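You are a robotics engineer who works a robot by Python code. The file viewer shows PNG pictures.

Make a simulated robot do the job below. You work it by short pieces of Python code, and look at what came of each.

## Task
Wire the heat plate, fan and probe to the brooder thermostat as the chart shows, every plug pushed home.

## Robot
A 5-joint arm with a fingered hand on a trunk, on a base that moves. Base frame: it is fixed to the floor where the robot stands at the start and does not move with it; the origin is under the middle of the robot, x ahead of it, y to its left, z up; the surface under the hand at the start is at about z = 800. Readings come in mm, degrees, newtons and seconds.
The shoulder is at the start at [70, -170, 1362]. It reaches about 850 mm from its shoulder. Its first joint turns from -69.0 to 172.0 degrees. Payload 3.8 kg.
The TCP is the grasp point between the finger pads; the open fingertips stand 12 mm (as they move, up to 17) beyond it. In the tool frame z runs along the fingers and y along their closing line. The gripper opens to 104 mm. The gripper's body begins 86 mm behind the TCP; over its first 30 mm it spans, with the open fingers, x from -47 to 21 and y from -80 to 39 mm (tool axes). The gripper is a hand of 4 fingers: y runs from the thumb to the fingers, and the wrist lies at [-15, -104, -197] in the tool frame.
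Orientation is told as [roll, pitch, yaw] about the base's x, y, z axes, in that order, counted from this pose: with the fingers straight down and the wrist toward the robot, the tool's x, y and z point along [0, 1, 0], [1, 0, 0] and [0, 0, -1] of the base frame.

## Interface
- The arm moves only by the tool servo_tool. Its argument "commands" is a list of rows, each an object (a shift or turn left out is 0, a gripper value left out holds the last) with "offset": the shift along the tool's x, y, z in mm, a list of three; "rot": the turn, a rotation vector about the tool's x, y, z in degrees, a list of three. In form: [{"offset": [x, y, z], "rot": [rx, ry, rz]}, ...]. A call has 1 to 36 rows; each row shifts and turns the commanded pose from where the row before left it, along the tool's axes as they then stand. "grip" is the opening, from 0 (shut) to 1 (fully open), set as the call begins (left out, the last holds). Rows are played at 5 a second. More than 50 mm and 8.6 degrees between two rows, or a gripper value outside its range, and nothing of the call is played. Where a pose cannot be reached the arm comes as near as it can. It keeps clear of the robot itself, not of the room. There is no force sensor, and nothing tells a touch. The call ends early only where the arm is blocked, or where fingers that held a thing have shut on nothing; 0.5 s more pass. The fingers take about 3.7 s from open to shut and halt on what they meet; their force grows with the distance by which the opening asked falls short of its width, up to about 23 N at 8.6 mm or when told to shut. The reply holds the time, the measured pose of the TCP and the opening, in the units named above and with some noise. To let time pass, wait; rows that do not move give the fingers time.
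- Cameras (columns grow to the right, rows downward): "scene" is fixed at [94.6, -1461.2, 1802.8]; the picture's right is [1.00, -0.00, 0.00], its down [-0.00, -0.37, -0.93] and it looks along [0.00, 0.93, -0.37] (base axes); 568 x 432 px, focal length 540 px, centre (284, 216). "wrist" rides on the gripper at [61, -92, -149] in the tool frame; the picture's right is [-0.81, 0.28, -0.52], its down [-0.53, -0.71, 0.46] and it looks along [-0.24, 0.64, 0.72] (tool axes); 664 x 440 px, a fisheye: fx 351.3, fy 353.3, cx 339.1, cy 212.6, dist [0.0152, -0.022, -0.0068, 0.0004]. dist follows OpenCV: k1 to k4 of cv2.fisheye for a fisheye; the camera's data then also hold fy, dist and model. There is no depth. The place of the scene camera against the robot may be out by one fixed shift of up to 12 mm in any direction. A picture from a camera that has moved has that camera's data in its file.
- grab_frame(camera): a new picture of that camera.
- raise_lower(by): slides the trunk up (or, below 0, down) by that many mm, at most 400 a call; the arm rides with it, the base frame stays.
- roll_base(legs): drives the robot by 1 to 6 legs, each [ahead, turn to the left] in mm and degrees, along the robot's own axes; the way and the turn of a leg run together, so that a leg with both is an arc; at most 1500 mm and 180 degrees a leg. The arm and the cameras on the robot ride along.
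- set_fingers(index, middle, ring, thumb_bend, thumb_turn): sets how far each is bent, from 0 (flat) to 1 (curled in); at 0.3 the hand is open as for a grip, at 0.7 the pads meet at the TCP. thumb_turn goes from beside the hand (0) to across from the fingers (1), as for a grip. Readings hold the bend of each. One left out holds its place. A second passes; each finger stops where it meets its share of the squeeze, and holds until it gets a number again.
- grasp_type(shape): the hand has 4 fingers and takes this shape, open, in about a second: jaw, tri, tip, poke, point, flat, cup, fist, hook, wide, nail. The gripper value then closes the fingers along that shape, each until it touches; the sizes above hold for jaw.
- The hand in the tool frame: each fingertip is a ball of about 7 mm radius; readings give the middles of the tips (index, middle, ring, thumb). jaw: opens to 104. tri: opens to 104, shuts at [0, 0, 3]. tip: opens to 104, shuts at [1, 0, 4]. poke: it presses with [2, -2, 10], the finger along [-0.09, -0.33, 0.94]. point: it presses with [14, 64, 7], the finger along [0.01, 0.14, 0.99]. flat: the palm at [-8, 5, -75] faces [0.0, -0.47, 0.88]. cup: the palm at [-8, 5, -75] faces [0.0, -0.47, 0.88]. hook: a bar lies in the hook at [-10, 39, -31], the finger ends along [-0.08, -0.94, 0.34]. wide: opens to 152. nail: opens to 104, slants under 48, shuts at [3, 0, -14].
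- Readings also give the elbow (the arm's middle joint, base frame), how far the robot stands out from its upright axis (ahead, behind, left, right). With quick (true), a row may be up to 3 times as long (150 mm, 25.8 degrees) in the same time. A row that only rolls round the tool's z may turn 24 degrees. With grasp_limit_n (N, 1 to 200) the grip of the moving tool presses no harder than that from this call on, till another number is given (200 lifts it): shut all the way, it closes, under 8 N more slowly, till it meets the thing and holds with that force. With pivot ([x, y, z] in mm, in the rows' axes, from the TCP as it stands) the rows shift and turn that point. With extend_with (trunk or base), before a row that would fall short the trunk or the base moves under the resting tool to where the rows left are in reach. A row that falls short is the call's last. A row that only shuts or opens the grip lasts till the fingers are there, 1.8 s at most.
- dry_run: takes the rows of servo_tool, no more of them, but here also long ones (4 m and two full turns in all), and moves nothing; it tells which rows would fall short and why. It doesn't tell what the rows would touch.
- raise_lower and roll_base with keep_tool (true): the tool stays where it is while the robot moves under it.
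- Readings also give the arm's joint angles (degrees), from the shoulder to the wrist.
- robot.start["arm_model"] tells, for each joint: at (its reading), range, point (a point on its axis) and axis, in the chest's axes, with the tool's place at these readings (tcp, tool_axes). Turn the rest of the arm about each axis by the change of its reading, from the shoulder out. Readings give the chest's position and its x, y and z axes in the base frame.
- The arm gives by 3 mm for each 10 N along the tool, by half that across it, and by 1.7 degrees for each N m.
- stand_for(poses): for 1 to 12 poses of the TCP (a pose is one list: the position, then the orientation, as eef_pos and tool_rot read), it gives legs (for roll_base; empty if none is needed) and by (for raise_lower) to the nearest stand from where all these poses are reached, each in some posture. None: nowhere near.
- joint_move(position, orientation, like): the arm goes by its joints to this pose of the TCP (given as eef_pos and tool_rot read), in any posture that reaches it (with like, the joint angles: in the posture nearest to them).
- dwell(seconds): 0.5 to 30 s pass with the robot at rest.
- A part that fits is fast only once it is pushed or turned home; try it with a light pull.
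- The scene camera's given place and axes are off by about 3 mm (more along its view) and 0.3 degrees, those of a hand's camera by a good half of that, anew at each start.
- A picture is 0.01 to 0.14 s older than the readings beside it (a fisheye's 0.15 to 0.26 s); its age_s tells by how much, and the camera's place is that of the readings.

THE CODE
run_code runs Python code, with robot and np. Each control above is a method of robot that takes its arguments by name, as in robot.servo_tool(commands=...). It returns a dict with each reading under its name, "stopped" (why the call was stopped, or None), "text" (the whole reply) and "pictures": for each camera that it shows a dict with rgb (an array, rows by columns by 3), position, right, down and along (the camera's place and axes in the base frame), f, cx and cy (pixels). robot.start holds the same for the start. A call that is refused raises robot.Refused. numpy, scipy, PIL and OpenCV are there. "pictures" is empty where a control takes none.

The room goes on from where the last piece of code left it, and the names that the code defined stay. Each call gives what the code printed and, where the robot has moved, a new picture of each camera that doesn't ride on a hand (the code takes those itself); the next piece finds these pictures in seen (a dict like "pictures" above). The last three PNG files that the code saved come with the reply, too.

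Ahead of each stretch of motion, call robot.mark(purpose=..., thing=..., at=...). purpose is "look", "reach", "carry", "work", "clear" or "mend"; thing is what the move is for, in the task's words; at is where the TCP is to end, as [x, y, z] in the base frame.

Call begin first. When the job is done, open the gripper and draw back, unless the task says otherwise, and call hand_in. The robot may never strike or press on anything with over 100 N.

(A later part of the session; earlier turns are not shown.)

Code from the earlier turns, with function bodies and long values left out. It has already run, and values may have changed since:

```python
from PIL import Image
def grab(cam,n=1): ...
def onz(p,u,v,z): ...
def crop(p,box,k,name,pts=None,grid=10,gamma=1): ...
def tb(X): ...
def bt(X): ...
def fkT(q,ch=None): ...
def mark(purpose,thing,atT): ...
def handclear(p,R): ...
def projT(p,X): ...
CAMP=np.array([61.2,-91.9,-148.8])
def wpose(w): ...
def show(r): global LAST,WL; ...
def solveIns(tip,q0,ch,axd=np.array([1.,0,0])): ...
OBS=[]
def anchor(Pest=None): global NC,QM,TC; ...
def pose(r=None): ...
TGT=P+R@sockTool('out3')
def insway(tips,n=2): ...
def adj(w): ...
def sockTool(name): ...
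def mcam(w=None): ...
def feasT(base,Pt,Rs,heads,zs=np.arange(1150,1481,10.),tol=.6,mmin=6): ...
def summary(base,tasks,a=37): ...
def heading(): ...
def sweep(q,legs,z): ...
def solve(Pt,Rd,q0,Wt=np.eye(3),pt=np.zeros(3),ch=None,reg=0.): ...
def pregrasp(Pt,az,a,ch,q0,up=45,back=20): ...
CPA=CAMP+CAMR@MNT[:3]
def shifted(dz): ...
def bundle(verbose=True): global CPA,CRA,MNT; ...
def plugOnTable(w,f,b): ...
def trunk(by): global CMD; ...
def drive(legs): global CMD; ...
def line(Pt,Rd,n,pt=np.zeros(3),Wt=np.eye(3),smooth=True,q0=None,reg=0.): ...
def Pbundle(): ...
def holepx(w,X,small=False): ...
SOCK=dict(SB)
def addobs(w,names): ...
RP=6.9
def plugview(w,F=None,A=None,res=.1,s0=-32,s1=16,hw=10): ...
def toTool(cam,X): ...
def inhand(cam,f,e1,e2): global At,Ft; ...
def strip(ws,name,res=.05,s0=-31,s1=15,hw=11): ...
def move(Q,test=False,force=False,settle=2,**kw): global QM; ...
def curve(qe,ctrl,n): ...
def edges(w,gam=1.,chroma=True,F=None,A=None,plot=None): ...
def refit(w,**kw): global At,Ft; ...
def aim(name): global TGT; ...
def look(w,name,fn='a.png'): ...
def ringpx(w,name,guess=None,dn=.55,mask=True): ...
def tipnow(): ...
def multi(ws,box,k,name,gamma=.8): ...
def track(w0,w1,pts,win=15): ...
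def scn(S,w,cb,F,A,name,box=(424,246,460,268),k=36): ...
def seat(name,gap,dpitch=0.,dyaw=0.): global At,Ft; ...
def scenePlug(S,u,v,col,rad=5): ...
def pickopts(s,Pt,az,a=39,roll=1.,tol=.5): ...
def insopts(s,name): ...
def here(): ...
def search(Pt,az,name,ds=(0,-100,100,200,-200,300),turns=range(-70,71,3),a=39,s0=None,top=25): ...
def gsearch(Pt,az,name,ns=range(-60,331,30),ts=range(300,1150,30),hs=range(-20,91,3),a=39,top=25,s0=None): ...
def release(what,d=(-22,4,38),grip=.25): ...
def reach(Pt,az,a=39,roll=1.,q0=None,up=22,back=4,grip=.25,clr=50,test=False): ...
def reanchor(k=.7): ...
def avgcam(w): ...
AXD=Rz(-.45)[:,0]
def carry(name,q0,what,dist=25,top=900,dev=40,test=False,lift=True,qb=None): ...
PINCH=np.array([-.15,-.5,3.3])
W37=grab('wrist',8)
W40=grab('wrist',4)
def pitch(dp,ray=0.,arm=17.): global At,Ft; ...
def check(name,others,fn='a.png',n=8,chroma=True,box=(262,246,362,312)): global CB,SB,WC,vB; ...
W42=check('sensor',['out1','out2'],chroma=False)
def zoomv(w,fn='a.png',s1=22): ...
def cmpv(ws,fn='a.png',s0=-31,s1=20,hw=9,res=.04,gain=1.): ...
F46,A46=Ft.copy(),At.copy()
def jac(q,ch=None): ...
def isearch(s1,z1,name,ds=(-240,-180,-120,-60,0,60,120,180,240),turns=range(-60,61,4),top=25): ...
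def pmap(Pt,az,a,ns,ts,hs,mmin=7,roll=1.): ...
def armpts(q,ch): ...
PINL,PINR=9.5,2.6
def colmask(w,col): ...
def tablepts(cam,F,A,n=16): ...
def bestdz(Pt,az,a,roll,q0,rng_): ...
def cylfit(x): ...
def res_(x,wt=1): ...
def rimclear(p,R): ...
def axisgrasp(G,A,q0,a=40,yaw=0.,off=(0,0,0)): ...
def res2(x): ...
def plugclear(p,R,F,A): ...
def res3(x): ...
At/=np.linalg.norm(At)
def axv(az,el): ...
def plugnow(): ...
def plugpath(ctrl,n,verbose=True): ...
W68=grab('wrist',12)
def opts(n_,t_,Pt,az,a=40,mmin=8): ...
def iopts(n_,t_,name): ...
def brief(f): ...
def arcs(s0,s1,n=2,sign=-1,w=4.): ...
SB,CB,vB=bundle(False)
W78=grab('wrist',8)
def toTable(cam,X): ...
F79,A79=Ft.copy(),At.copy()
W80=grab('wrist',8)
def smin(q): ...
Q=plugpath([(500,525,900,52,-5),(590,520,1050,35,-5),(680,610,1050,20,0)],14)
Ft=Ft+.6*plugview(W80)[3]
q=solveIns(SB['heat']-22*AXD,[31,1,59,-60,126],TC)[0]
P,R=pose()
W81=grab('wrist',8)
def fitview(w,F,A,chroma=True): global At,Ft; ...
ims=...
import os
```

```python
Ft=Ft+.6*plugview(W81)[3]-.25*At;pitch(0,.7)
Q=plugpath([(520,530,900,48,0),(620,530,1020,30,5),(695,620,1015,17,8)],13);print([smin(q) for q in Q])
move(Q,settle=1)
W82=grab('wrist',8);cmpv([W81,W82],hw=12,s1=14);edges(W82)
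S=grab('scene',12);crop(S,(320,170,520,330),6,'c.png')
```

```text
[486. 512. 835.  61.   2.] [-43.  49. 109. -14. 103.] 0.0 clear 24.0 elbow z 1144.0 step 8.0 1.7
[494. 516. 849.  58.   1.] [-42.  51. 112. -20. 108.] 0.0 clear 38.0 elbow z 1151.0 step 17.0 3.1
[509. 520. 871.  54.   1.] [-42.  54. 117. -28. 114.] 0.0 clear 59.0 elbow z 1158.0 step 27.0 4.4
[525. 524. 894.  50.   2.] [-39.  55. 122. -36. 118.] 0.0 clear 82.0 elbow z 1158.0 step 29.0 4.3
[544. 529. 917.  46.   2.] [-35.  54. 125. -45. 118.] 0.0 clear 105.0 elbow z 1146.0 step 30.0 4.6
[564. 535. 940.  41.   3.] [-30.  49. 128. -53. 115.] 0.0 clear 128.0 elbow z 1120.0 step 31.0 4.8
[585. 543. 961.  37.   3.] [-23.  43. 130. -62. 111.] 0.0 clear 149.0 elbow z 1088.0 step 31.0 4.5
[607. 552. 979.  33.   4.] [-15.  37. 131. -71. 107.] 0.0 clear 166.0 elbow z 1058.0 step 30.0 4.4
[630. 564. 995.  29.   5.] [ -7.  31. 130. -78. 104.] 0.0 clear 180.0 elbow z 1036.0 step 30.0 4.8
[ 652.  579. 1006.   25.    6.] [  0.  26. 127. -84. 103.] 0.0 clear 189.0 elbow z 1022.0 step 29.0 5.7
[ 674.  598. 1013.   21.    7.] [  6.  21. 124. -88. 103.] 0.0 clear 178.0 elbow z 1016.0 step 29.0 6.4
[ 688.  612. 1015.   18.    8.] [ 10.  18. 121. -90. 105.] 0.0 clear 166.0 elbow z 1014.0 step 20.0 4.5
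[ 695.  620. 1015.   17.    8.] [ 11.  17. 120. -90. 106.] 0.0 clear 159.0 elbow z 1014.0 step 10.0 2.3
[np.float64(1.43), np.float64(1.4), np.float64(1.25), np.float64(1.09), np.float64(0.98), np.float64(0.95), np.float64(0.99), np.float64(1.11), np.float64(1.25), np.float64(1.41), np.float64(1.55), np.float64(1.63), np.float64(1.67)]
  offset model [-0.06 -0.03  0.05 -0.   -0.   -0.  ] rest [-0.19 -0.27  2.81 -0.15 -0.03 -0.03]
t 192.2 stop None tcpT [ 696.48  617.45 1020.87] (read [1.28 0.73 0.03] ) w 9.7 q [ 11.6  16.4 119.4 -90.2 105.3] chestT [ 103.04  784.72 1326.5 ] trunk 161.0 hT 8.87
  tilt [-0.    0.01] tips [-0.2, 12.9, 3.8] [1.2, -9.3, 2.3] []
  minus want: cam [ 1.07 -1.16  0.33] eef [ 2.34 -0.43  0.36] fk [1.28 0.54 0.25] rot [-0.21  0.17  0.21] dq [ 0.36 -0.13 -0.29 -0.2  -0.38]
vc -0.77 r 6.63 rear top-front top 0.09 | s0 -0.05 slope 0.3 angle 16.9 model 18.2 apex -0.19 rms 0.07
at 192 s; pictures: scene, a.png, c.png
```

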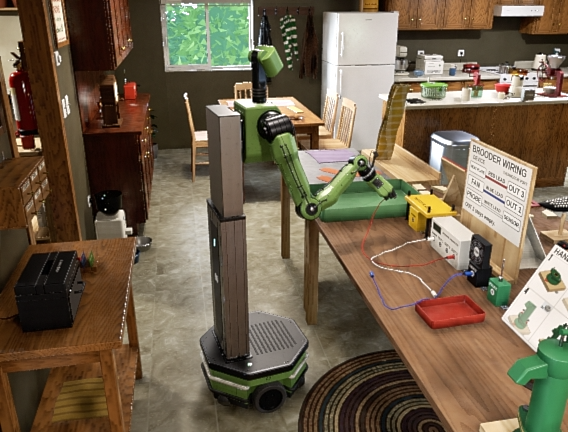

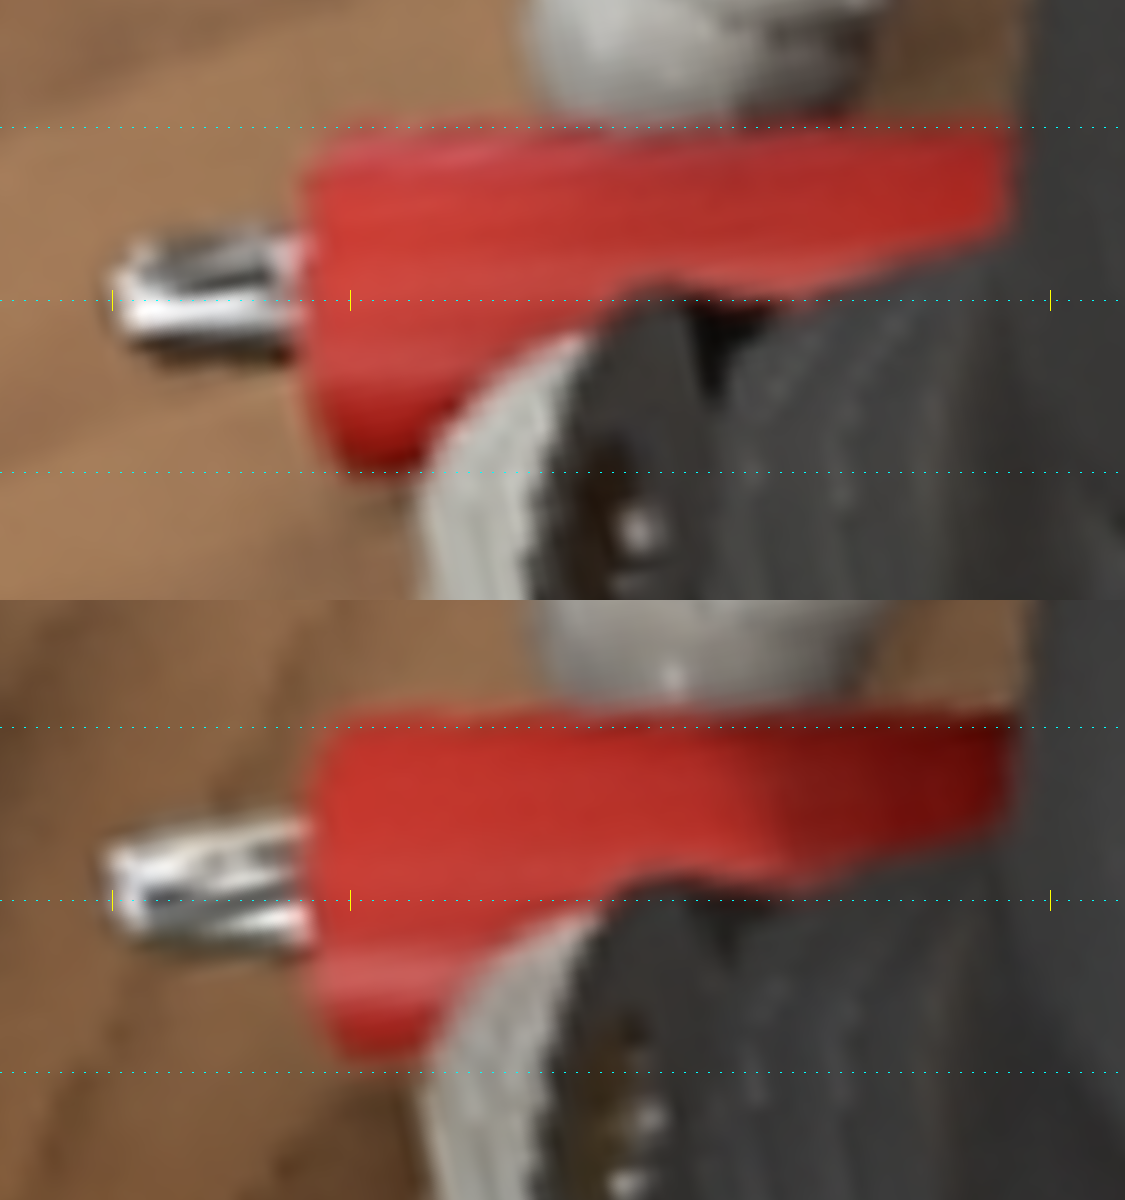

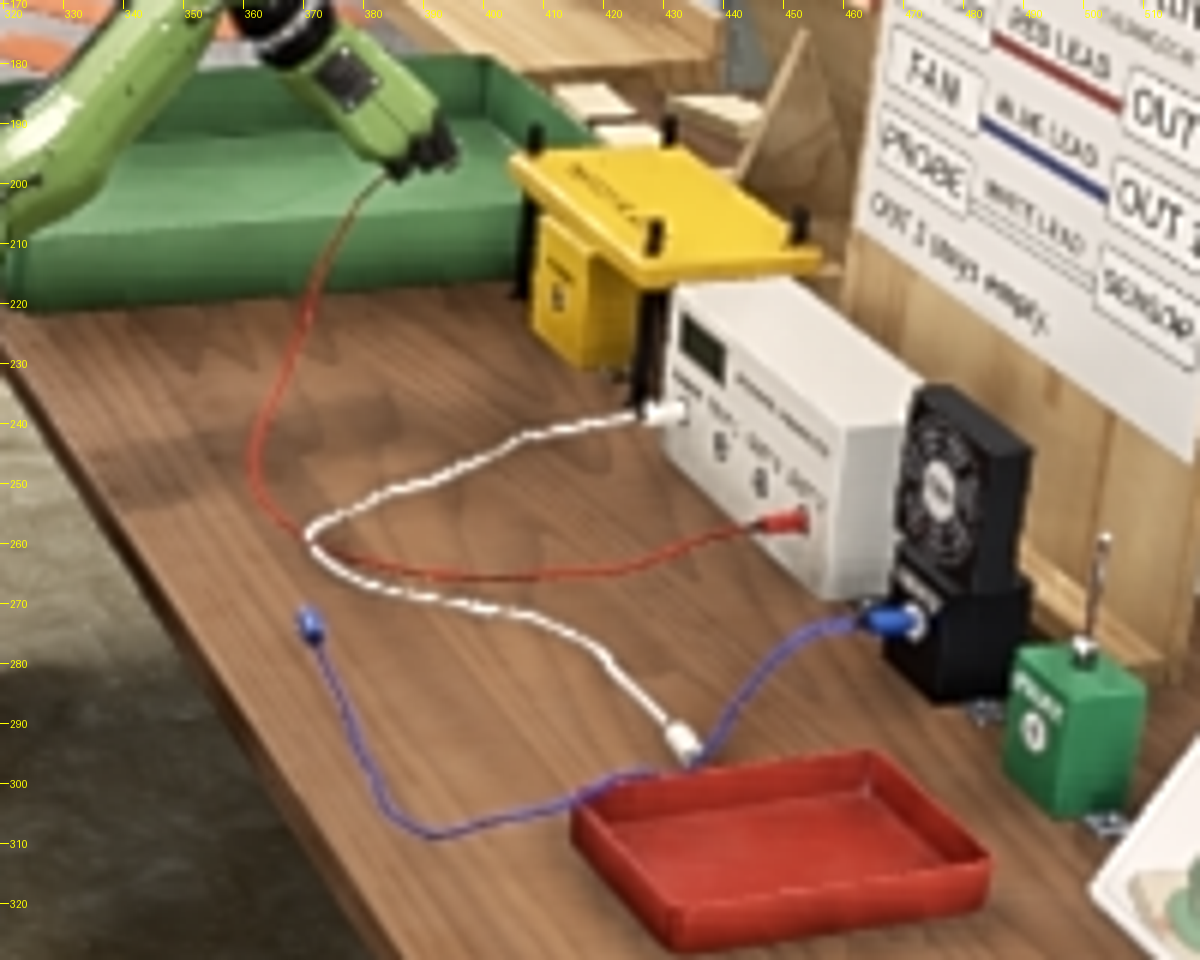

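```python
Ft=Ft-.55*plugview(W82)[3];pitch(1.5,0,14)
G=SB['heat']-(22+PINL+17)*AXD
Q=plugpath([(740,690,1000,9,6),(780,730,910,2,2),(*G,-.45,0)],12,False);print(Q[-1],[handclear(*fkT(q,TC)).min().round(0) for q in Q])
move(Q)
W83=grab('wrist',12);cmpv([W82,W83],hw=14,s1=40,res=.06);edges(W83)
crop(W83,(0,0,664,440),2,'b.png',grid=50,pts=projT(adj(W83),np.array([SB[k] for k in ('heat','out1','out2')])))
```

```text
[ 31.86   1.15  58.53 -61.61 125.16] [np.float64(154.0), np.float64(144.0), np.float64(128.0), np.float64(112.0), np.float64(96.0), np.float64(83.0), np.float64(71.0), np.float64(60.0), np.float64(49.0), np.float64(36.0), np.float64(22.0), np.float64(16.0)]
  offset model [ 0.01  0.3  -0.06 -0.01 -0.   -0.01] rest [-0.01 -0.02  0.16 -0.01 -0.   -0.  ]
t 195.1 stop None tcpT [811.07 729.55 847.73] (read [ 2.29 -0.43  0.67] ) w 9.0 q [ 32.    1.1  58.2 -61.5 125.2] chestT [ 103.04  784.72 1326.5 ] trunk 161.0 hT 8.87
  tilt [-0.    0.01] tips [-0.2, 12.9, 3.8] [1.2, -9.3, 2.3] []
  minus want: cam [-1.71 -0.31 -1.44] eef [ 0.59 -0.74 -0.77] fk [ 0.18  0.68 -0.67] rot [ 0.01  0.21 -0.03] dq [ 0.14 -0.05 -0.33  0.11  0.04]
vc 0.07 r 6.23 rear top-front top -0.76 | s0 0.37 slope 0.3 angle 15.2 model 16.7 apex 0.20 rms 0.06
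at 195 s; pictures: scene, a.png, b.png
```

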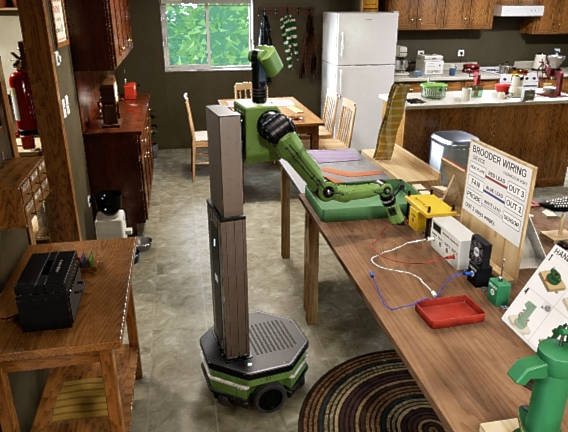

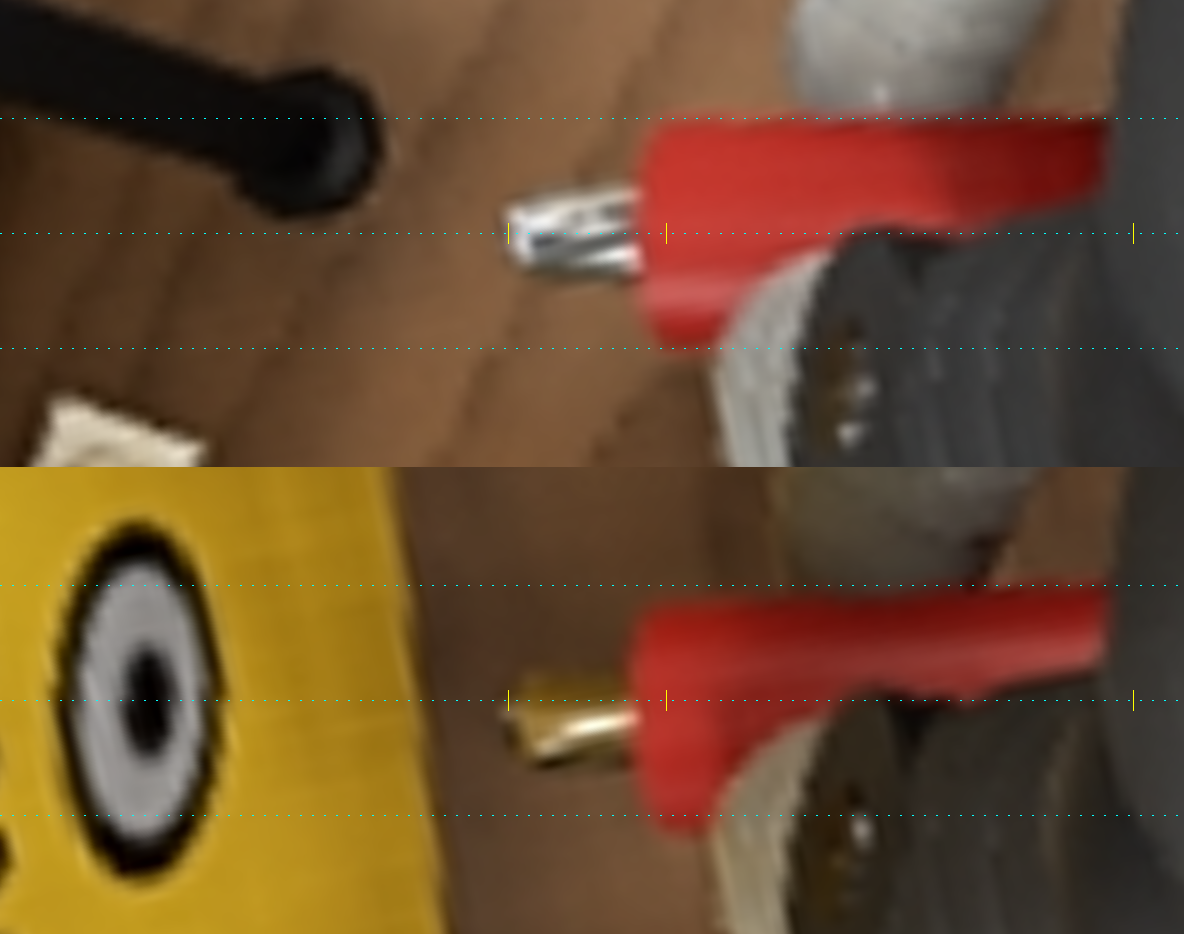

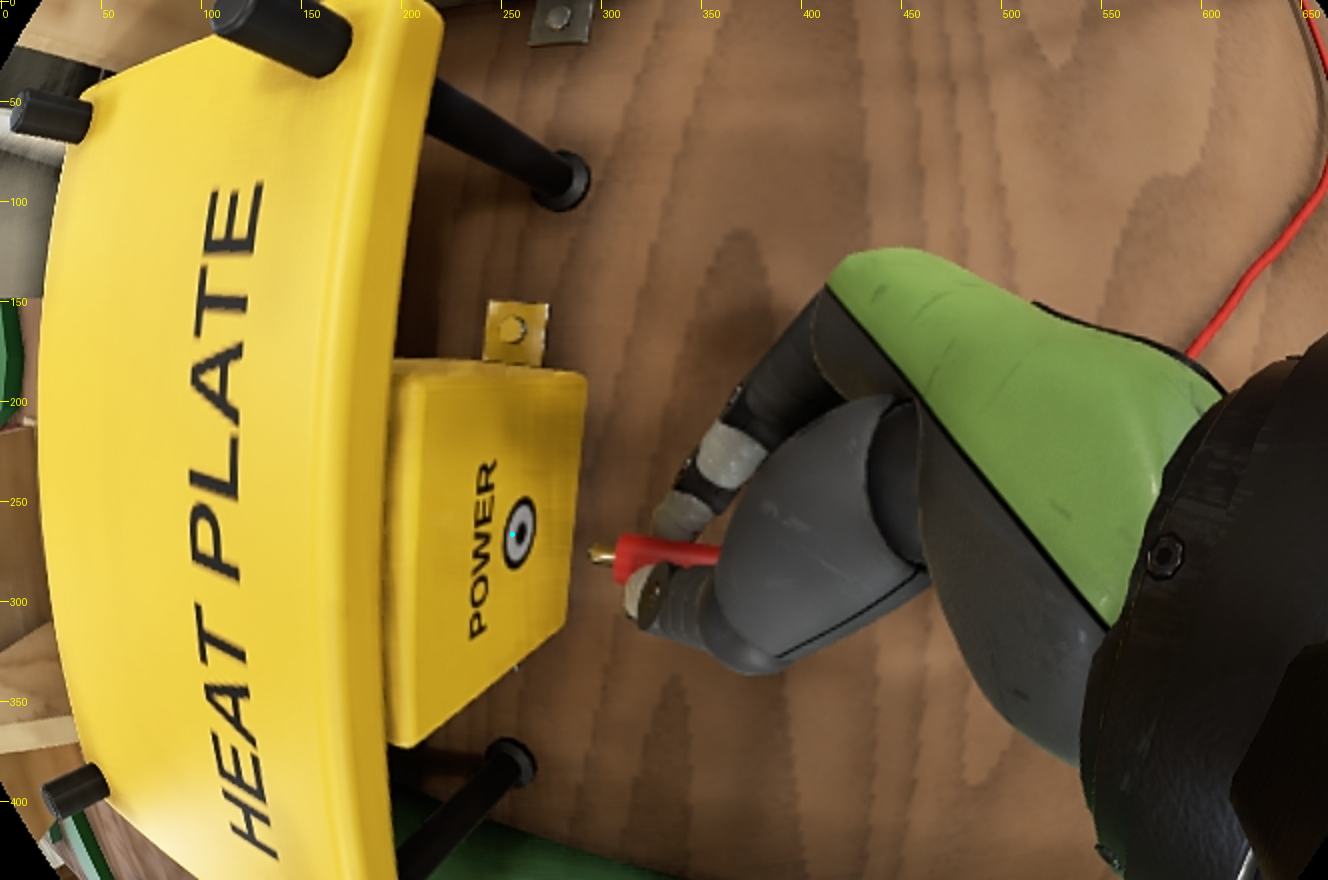

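```python
SOCK['heat']=np.array([858.5,733,844.6])
addobs(W37,['heat']);addobs(W40,['heat']);addobs(W78,['heat','out1']);addobs(W81,['heat'])
def blend(w):
    p=dict(w);P,R=wpose(w);p['position']=bt((P+tb(LAST['eef_pos'])-[1.,.3,0])/2+R@CAMP);return p
addobs(blend(W83),['heat']);SB,CB,vB=bundle(True)
def refit2(w,**kw):
    """as refit, but sideways by the top edge alone"""
    global Ft,At
    im,s,v,b=plugview(w,res=.1,s0=-31,s1=10,hw=11);f=im.astype(float)
    if kw.get('chroma',True): f=f-(f@[.299,.587,.114])[...,None]
    ss=np.r_[np.arange(-2,-8,-1.5),np.arange(-21.5,-26,-1.5)];es=[]
    for s_ in ss:
        pr=f[:,abs(s-s_)<.75].mean(1);e=-RP
        for i in range(4):
            fi=pr[abs(v-e-1.2)<.35].mean(0);fo=pr[abs(v-e+1.2)<.35].mean(0);a=(pr-fo)@(fi-fo)/((fi-fo)@(fi-fo));e=e+1.2-2.4*np.clip(a[abs(v-e)<=1.2],0,1).mean()
        es.append(e)
    k,e0=np.polyfit(ss,es,1);c=edges(w,**kw)[2];th=np.arcsin(At@(Ft-CPA)/np.linalg.norm(Ft-CPA));print('  top',np.round(es,2))
    Ft=Ft+b*(e0+RP)+At*(c[0]+c[2]-RP*np.sin(th));At=At+k*b;At/=np.linalg.norm(At)
refit2(W83);refit2(W83);print(Ft,At,(Ft-PINCH)@At,Ft+At*((PINCH-Ft)@At));aim('heat');cmpv([W80,W83],hw=12,s1=14,gain=1.3)
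```

```text
{'heat': [476.8, 88.7]}
{'heat': [470.9, 111.6]}
{'heat': [133.3, 72.7], 'out1': [319.6, 15.5]}
{'heat': [136.1, 82.7]}
{'heat': [260.1, 266.4]}
cost 116.7 z 844.65 slope deg 0.34 mount [-0.97 -0.11  0.57 -0.2  -0.02 -0.08] last cam shift [1.31 0.5  0.31] [0.43 0.41 0.48]
{'out3': [856.4, 332.3, 844.7], 'out2': [856.8, 392.3, 844.7], 'out1': [857.1, 452.3, 844.7], 'sensor': [857.5, 512.3, 844.7], 'heat': [859.6, 732.5, 844.7], 'fan': [855.5, 187.6, 845.2], 'probe': [854.7, 47.6, 845.2]}
vc 0.20 r 6.28 rear top-front top -0.81 | s0 0.29 slope 0.1 angle 15.3 model 16.7 apex 0.12 rms 0.07
  top [-5.93 -5.95 -5.95 -5.96 -6.75 -6.88 -6.88]
vc -0.49 r 6.38 rear top-front top 0.11 | s0 0.18 slope 1.4 angle 14.8 model 16.7 apex -0.03 rms 0.05
  top [-6.9  -6.96 -6.97 -6.78 -6.86 -6.84 -6.89]
[ 9.13 -0.01 14.55] [ 0.78 -0.05  0.62] 14.23887734705963 [-1.97  0.69  5.66]
socket minus tip [20.98 -1.72  0.47] axis [-0.03  2.39  0.55]
at 195 s; pictures: a.png
```

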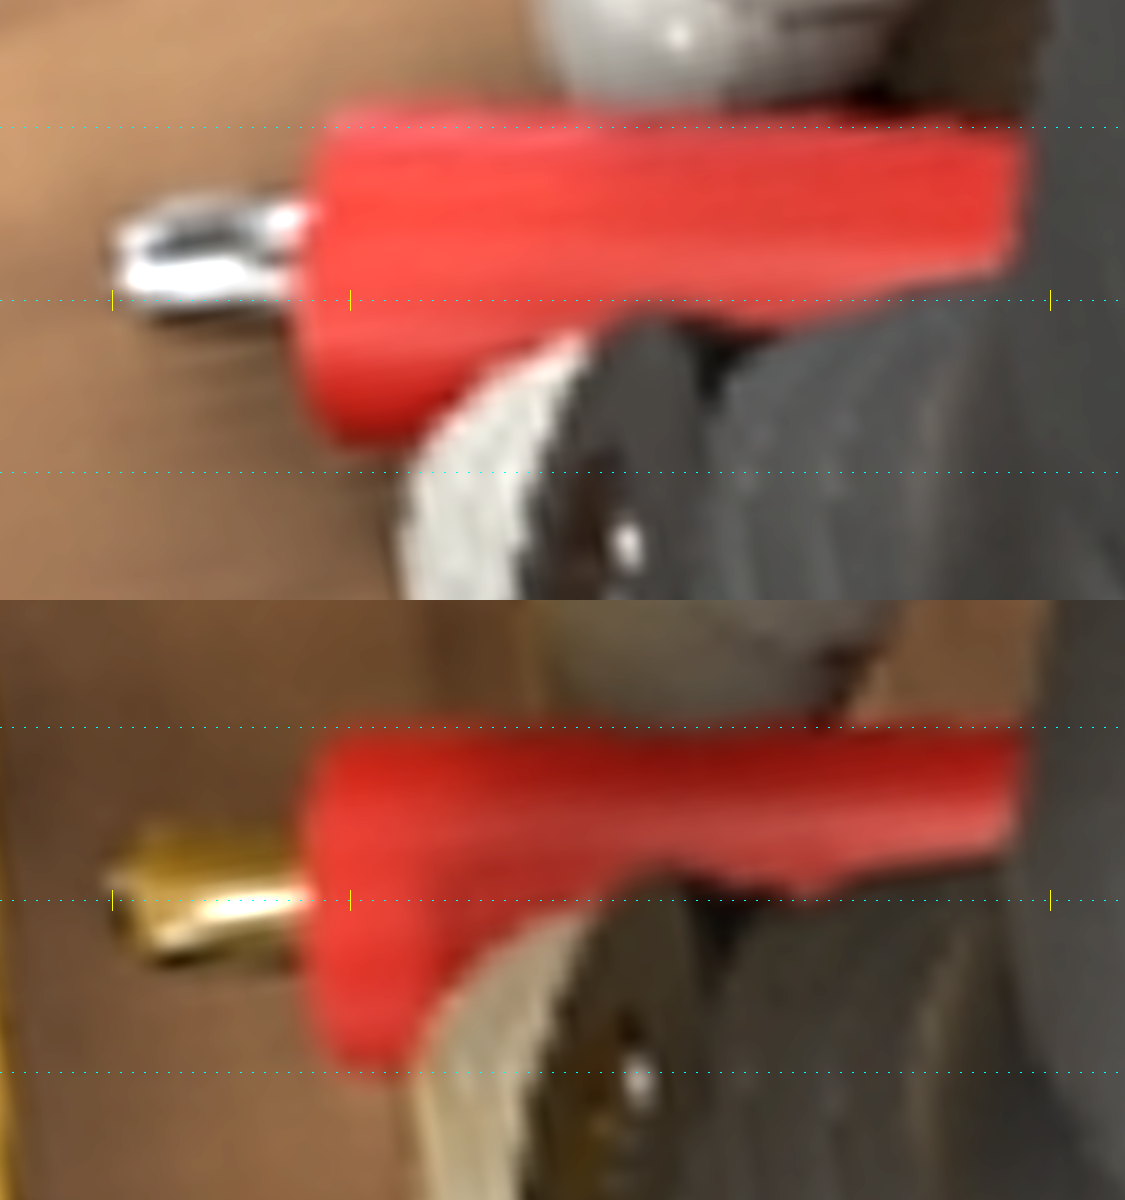

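```python
a_=tb(onz(CB[-1],283.7,305,800))-tb(onz(CB[-1],293,195,800));print('face direction',np.degrees(np.arctan2(-a_[0],a_[1])))
b=plugview(W83)[3];Ft=Ft-.15*b;At=At-.008*b;pitch(.7,0,14);aim('heat')
mark('work','push red plug into the heat plate',TGT-14*AXD+[0,0,3])
move(insway([(TGT-11*AXD,2),(TGT-1.5*AXD,3)]))
def check2(name,n=12,ring=False,**kw):
    global SB,CB,vB,WC
    WC=grab('wrist',n);w=blend(WC)
    if ring: OBS.append((w,{name:ringpx(w,name,projT(adj(w),SB[name]))[0]}))
    else: addobs(w,[name])
    SB,CB,vB=bundle(False);d=sockTool(name)-Ft-PINL*At;b=plugview(WC)[3];r=np.cross(b,At);r*=np.sign(r@(Ft-CPA));print('socket minus tip',wpose(WC)[1]@d,'along b',(d@b).round(2),'away from camera',(d@r).round(2));return WC
W84=check2('heat',ring=True);cmpv([W83,W84],hw=13,s1=20,gain=1.2)
```

```text
face direction 0.23214237071586644
socket minus tip [21.02 -1.43  0.28] axis [-0.02  1.75  1.09]
  offset model [-0.03  0.26 -0.01 -0.01 -0.   -0.01] rest [-0.   -0.    0.03 -0.   -0.   -0.  ]
t 196.6 stop None tcpT [830.9  729.23 850.75] (read [1.78 0.58 1.35] ) w 9.0 q [ 37.1   1.2  50.2 -59.7 127.1] chestT [ 103.06  784.81 1326.5 ] trunk 161.0 hT 8.87
  tilt [-0.    0.01] tips [-0.2, 12.9, 3.8] [1.2, -9.3, 2.3] []
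  minus want: cam [-1.37  0.03  0.68] eef [0.41 0.61 2.04] fk [-0.35  1.24  1.22] rot [ 0.16  0.04 -0.01] dq [-0.13 -0.1   0.46 -0.29  0.15]
cost 117.2 z 844.72 slope deg 0.34 mount [-0.98 -0.16  0.51 -0.19 -0.02 -0.08] last cam shift [-0.07 -0.69 -0.1 ] [0.39 0.39 0.48]
socket minus tip [ 2.83  0.4  -2.15] along b -0.26 away from camera 2.17
at 197 s; pictures: scene, a.png
```

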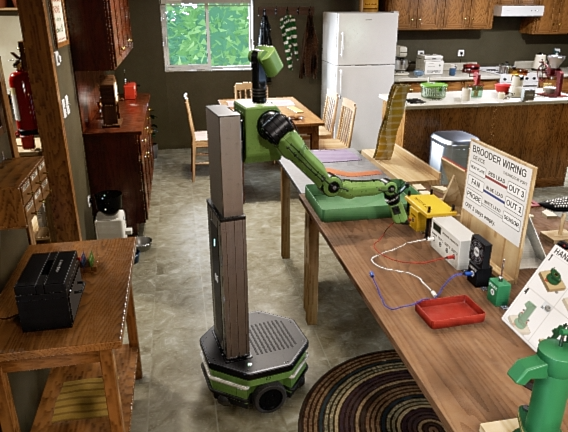

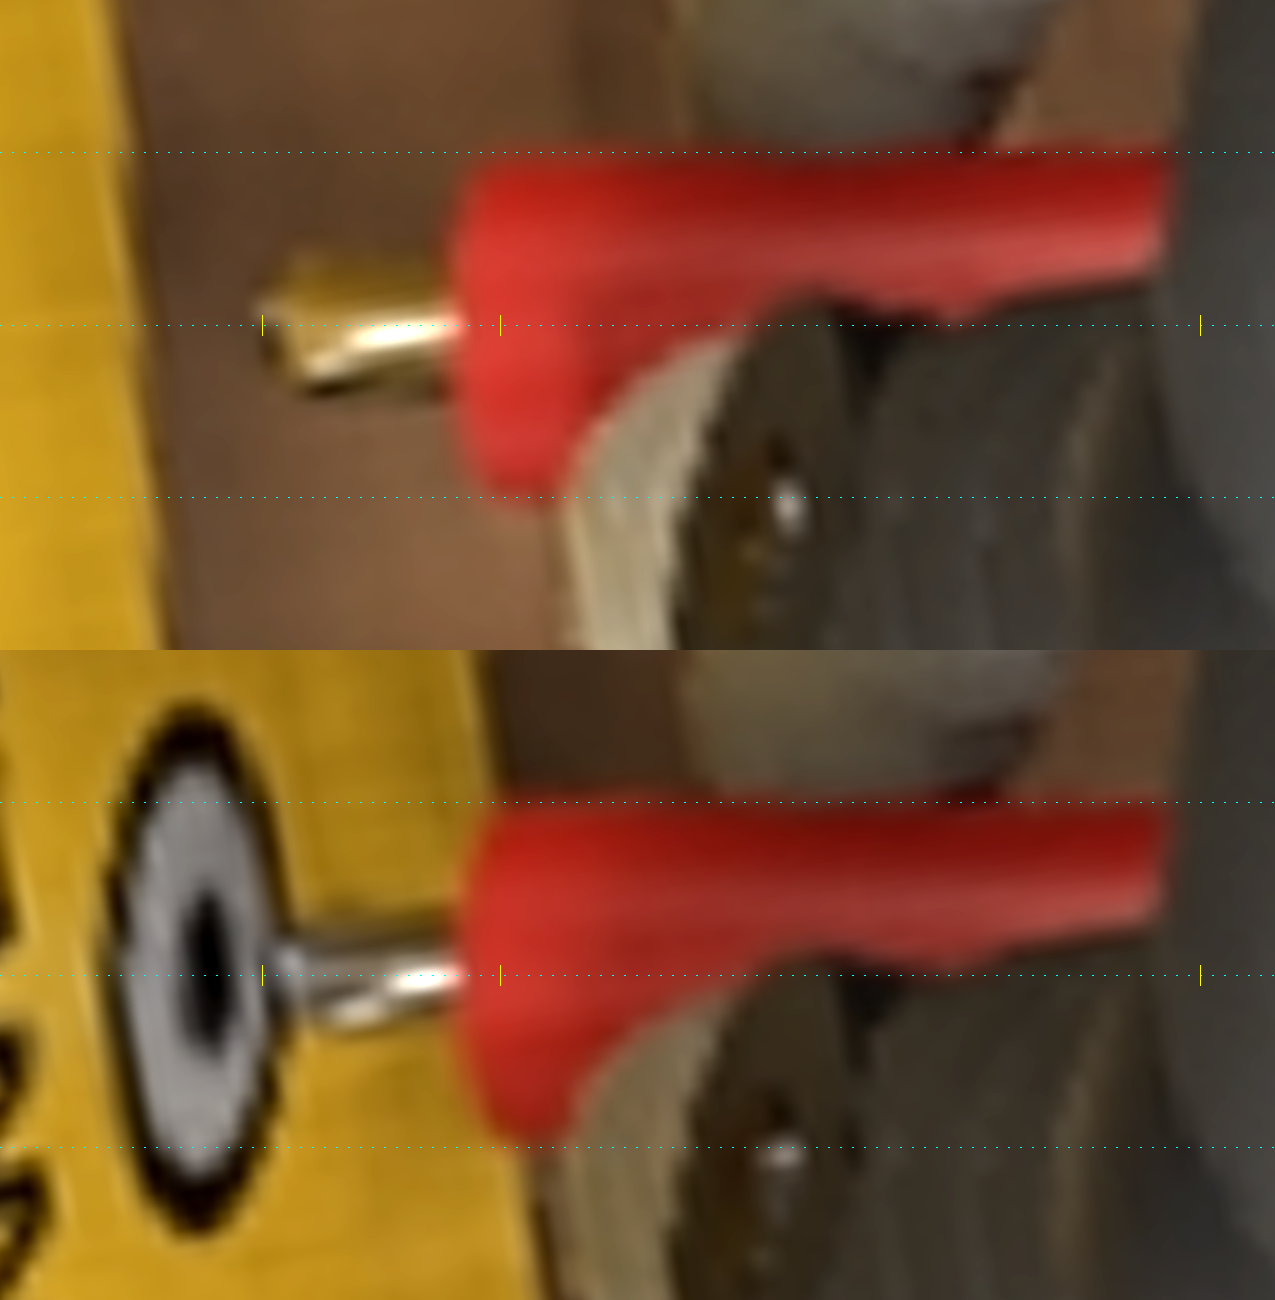

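```python
aim('heat')
move(insway([(TGT+.3*AXD,2)]))
W85=check2('heat',ring=True);cmpv([W84,W85],hw=13,s1=20,gain=1.2)
```

```text
socket minus tip [ 2.83  0.4  -2.15] axis [-0.   -0.01 -0.04]
  offset model [-0.03  0.26 -0.01 -0.01 -0.   -0.01] rest [-0.   -0.    0.03 -0.   -0.   -0.  ]
t 197.7 stop None tcpT [834.33 730.62 848.53] (read [ 0.94 -0.62  0.37] ) w 9.0 q [ 38.    1.2  48.1 -58.5 127.1] chestT [ 103.06  784.81 1326.5 ] trunk 161.0 hT 8.87
  tilt [-0.    0.01] tips [-0.2, 12.9, 3.8] [1.2, -9.3, 2.3] []
  minus want: cam [-1.07  1.03  0.61] eef [-0.13  0.42  0.99] fk [-0.51  1.16  1.1 ] rot [ 0.19 -0.03 -0.01] dq [-0.19 -0.1   0.54 -0.32  0.17]
cost 117.6 z 844.77 slope deg 0.33 mount [-0.97 -0.18  0.46 -0.19 -0.02 -0.08] last cam shift [ 0.5  -0.42  0.02] [0.36 0.37 0.48]
socket minus tip [-0.88 -0.64  0.49] along b -0.46 away from camera -0.66
at 198 s; pictures: scene, a.png
```

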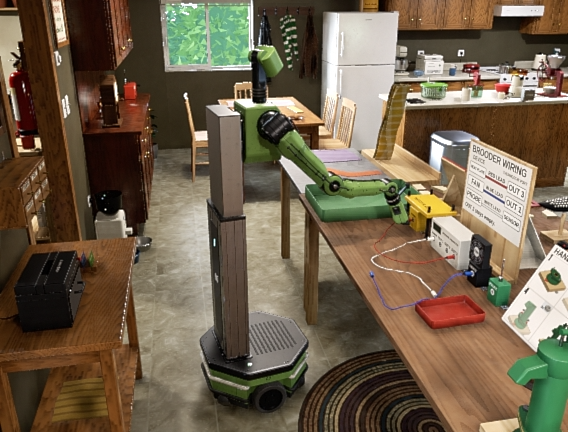

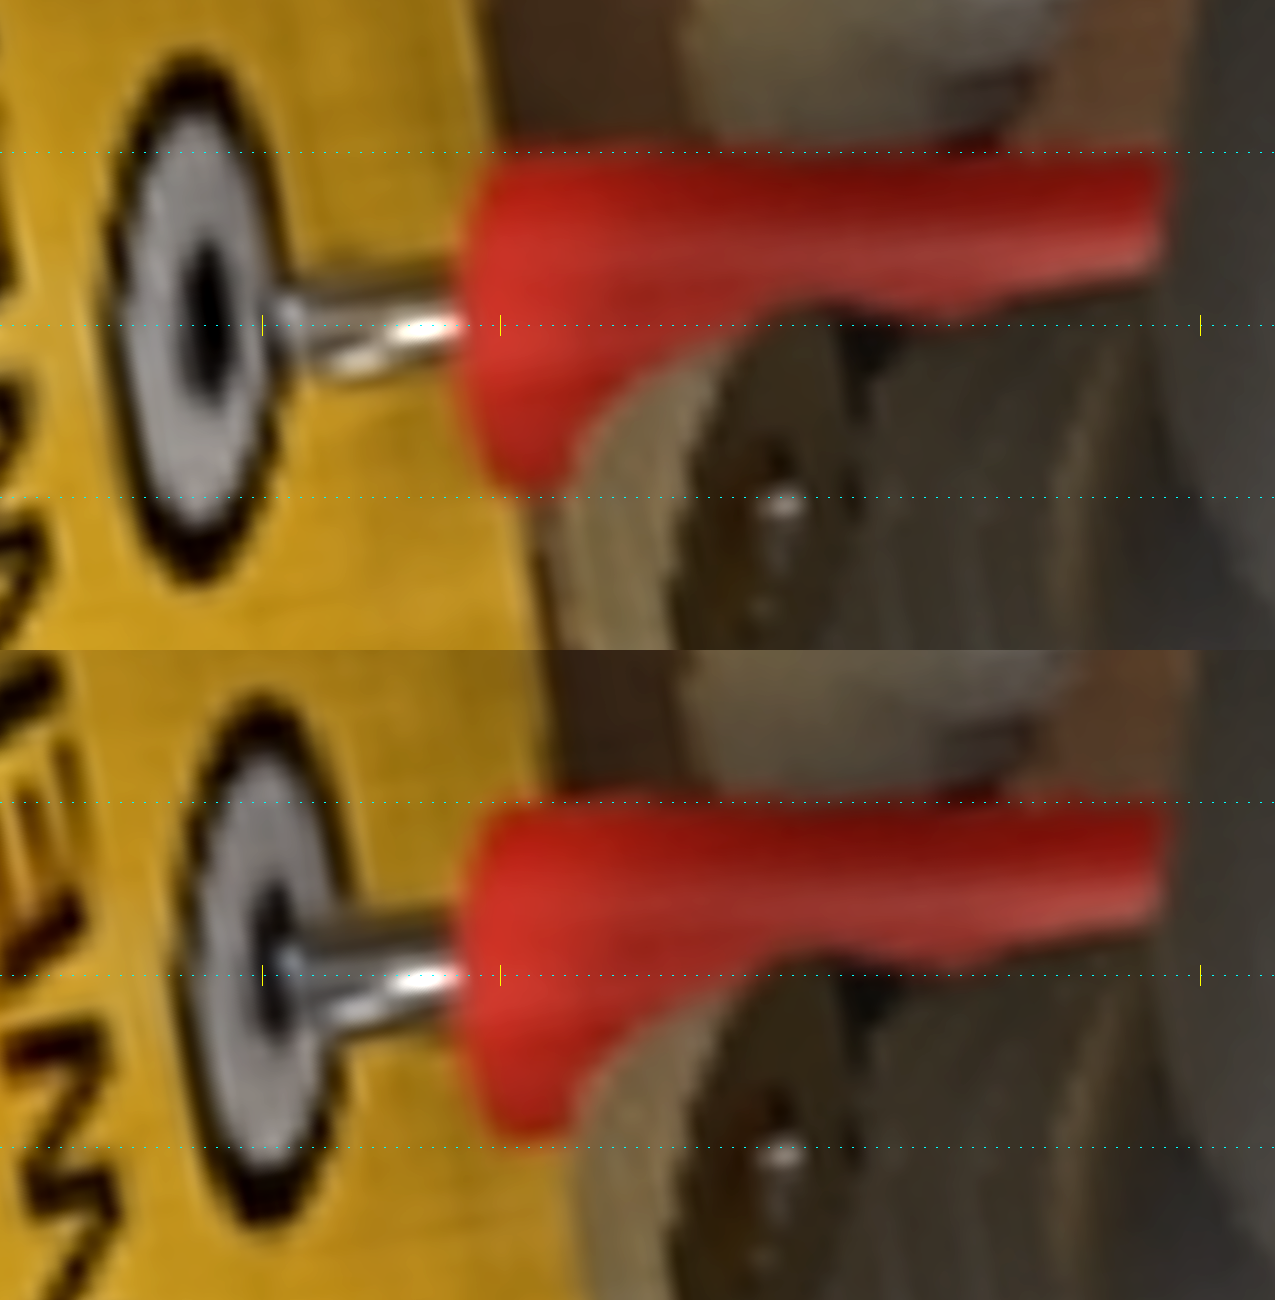

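```python
H=TGT+[0,-.4,.2]
move(insway([(H+5.5*AXD,3)]))
W86=check2('heat',ring=True);edges(W86);cmpv([W85,W86],hw=13,s1=20,gain=1.2)
```

```text
offset model [-0.03  0.25 -0.01 -0.01 -0.   -0.01] rest [-0.   -0.    0.03 -0.   -0.   -0.  ]
t 199.1 stop None tcpT [838.79 727.51 848.04] (read [-0.09  1.8  -1.14] ) w 9.8 q [ 39.3   1.3  45.5 -57.3 127. ] chestT [ 102.33  784.76 1326.5 ] trunk 161.0 hT 8.87
  tilt [0.03 0.01] tips [1.1, 11.9, 3.9] [-0.5, -10.6, 1.8] []
  minus want: cam [-1.81 -1.64 -0.08] eef [-1.9   0.16 -1.22] fk [-1.46  0.77 -0.37] rot [-0.02 -0.   -0.01] dq [-0.34 -0.08  0.57 -0.28  0.16]
cost 117.7 z 844.74 slope deg 0.33 mount [-0.96 -0.16  0.48 -0.19 -0.02 -0.08] last cam shift [0.11 0.36 0.06] [0.34 0.35 0.48]
socket minus tip [-4.45  0.48  1.7 ] along b 0.94 away from camera -1.49
vc 0.36 r 6.79 rear top-front top -0.36 | s0 0.46 slope 2.1 angle 4.0 model 16.0 apex -0.96 rms 1.07
at 199 s; pictures: scene, a.png
```

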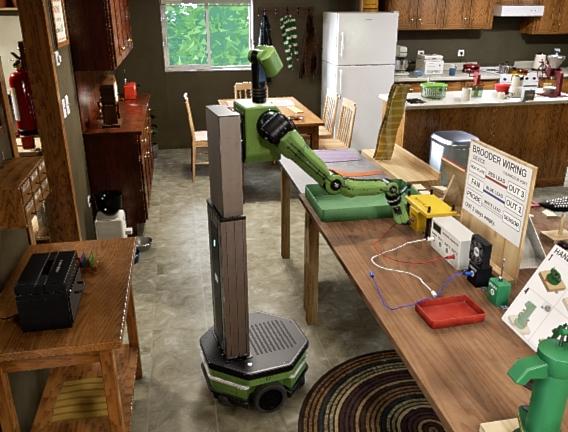

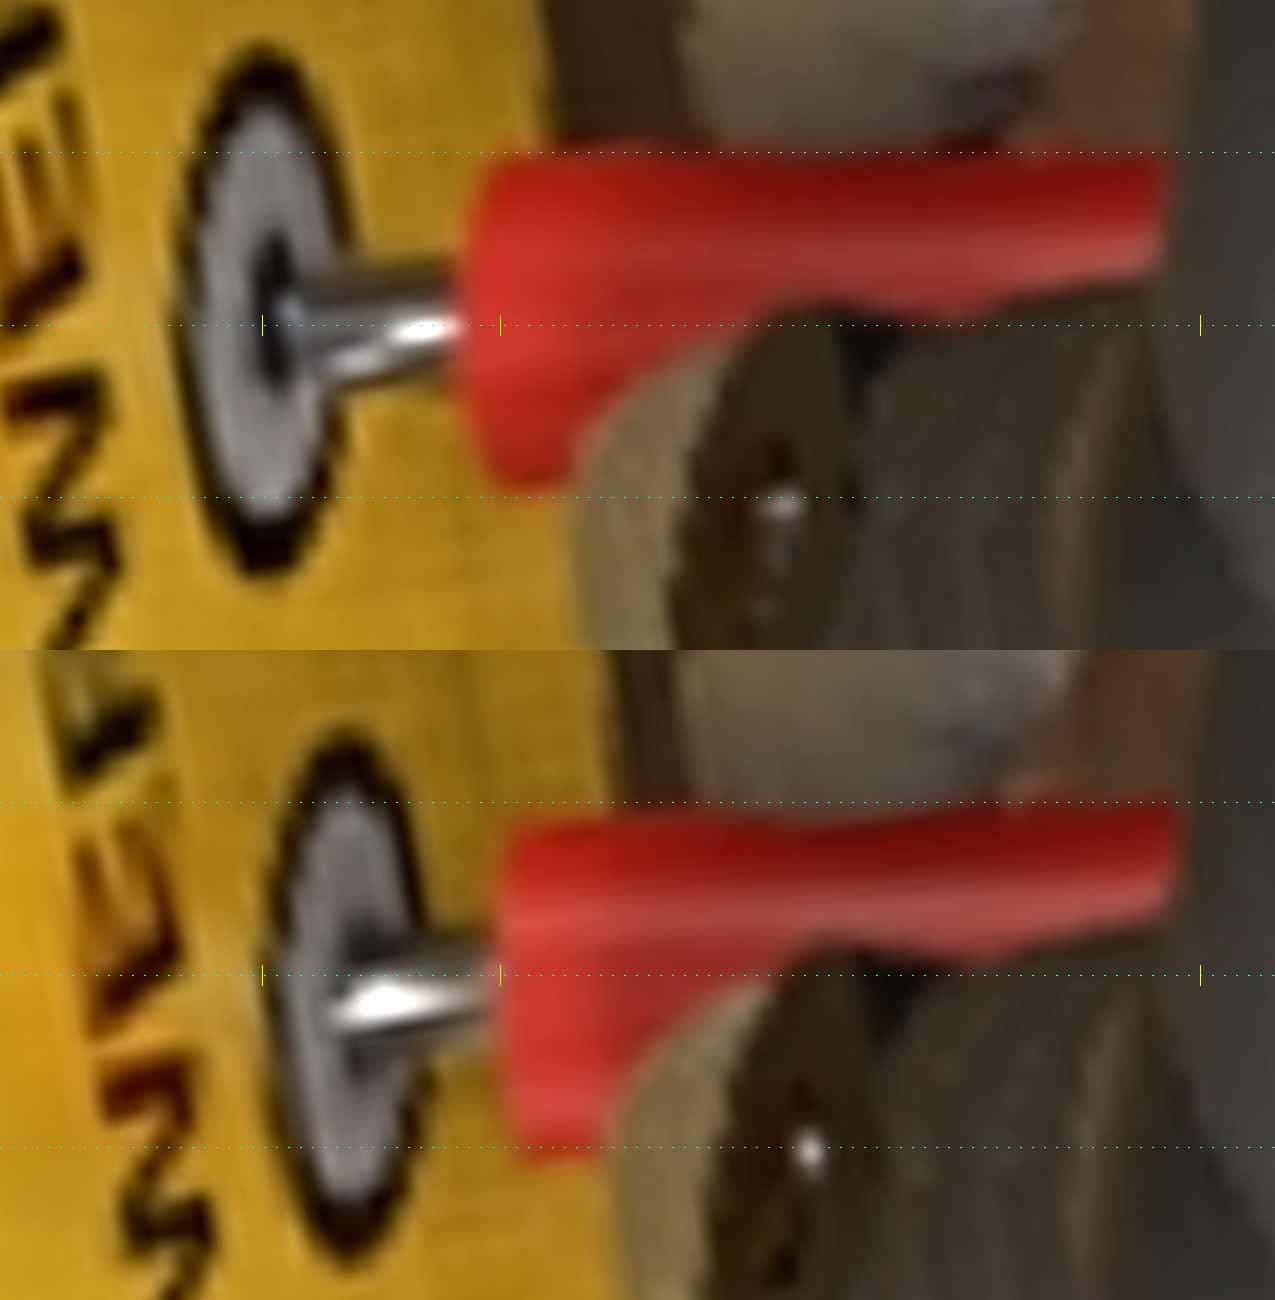

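```python
F85,A85=Ft.copy(),At.copy()
edges(W84);edges(W85)
Ft=Ft-1.4*At+1*plugview(W86)[3];refit2(W86);refit2(W86);edges(W86);cmpv([W85,W86],hw=12,s1=14,s0=-16,res=.025,gain=1.2)
print(Ft,At)
```

```text
vc -0.40 r 6.60 rear top-front top 0.05 | s0 -0.68 slope 1.6 angle 21.2 model 16.0 apex -0.08 rms 0.06
vc -0.39 r 6.55 rear top-front top 0.02 | s0 -0.72 slope 1.9 angle 21.7 model 16.0 apex -0.07 rms 0.06
vc -0.56 r 6.87 rear top-front top -0.50 | s0 0.22 slope -1.4 angle 11.8 model 15.6 apex -0.23 rms 0.05
  top [-7.2  -7.35 -7.47 -7.48 -7.73 -7.7  -7.89]
vc -0.41 r 6.55 rear top-front top -0.10 | s0 0.48 slope 0.2 angle 11.4 model 15.5 apex 0.00 rms 0.05
  top [-6.85 -7.01 -7.01 -6.97 -6.93 -6.84 -6.92]
vc -0.44 r 6.53 rear top-front top -0.11 | s0 0.44 slope 0.2 angle 11.9 model 15.5 apex 0.01 rms 0.05
[ 7.75 -0.36 13.57] [ 0.78 -0.07  0.62]
at 199 s; pictures: a.png
```

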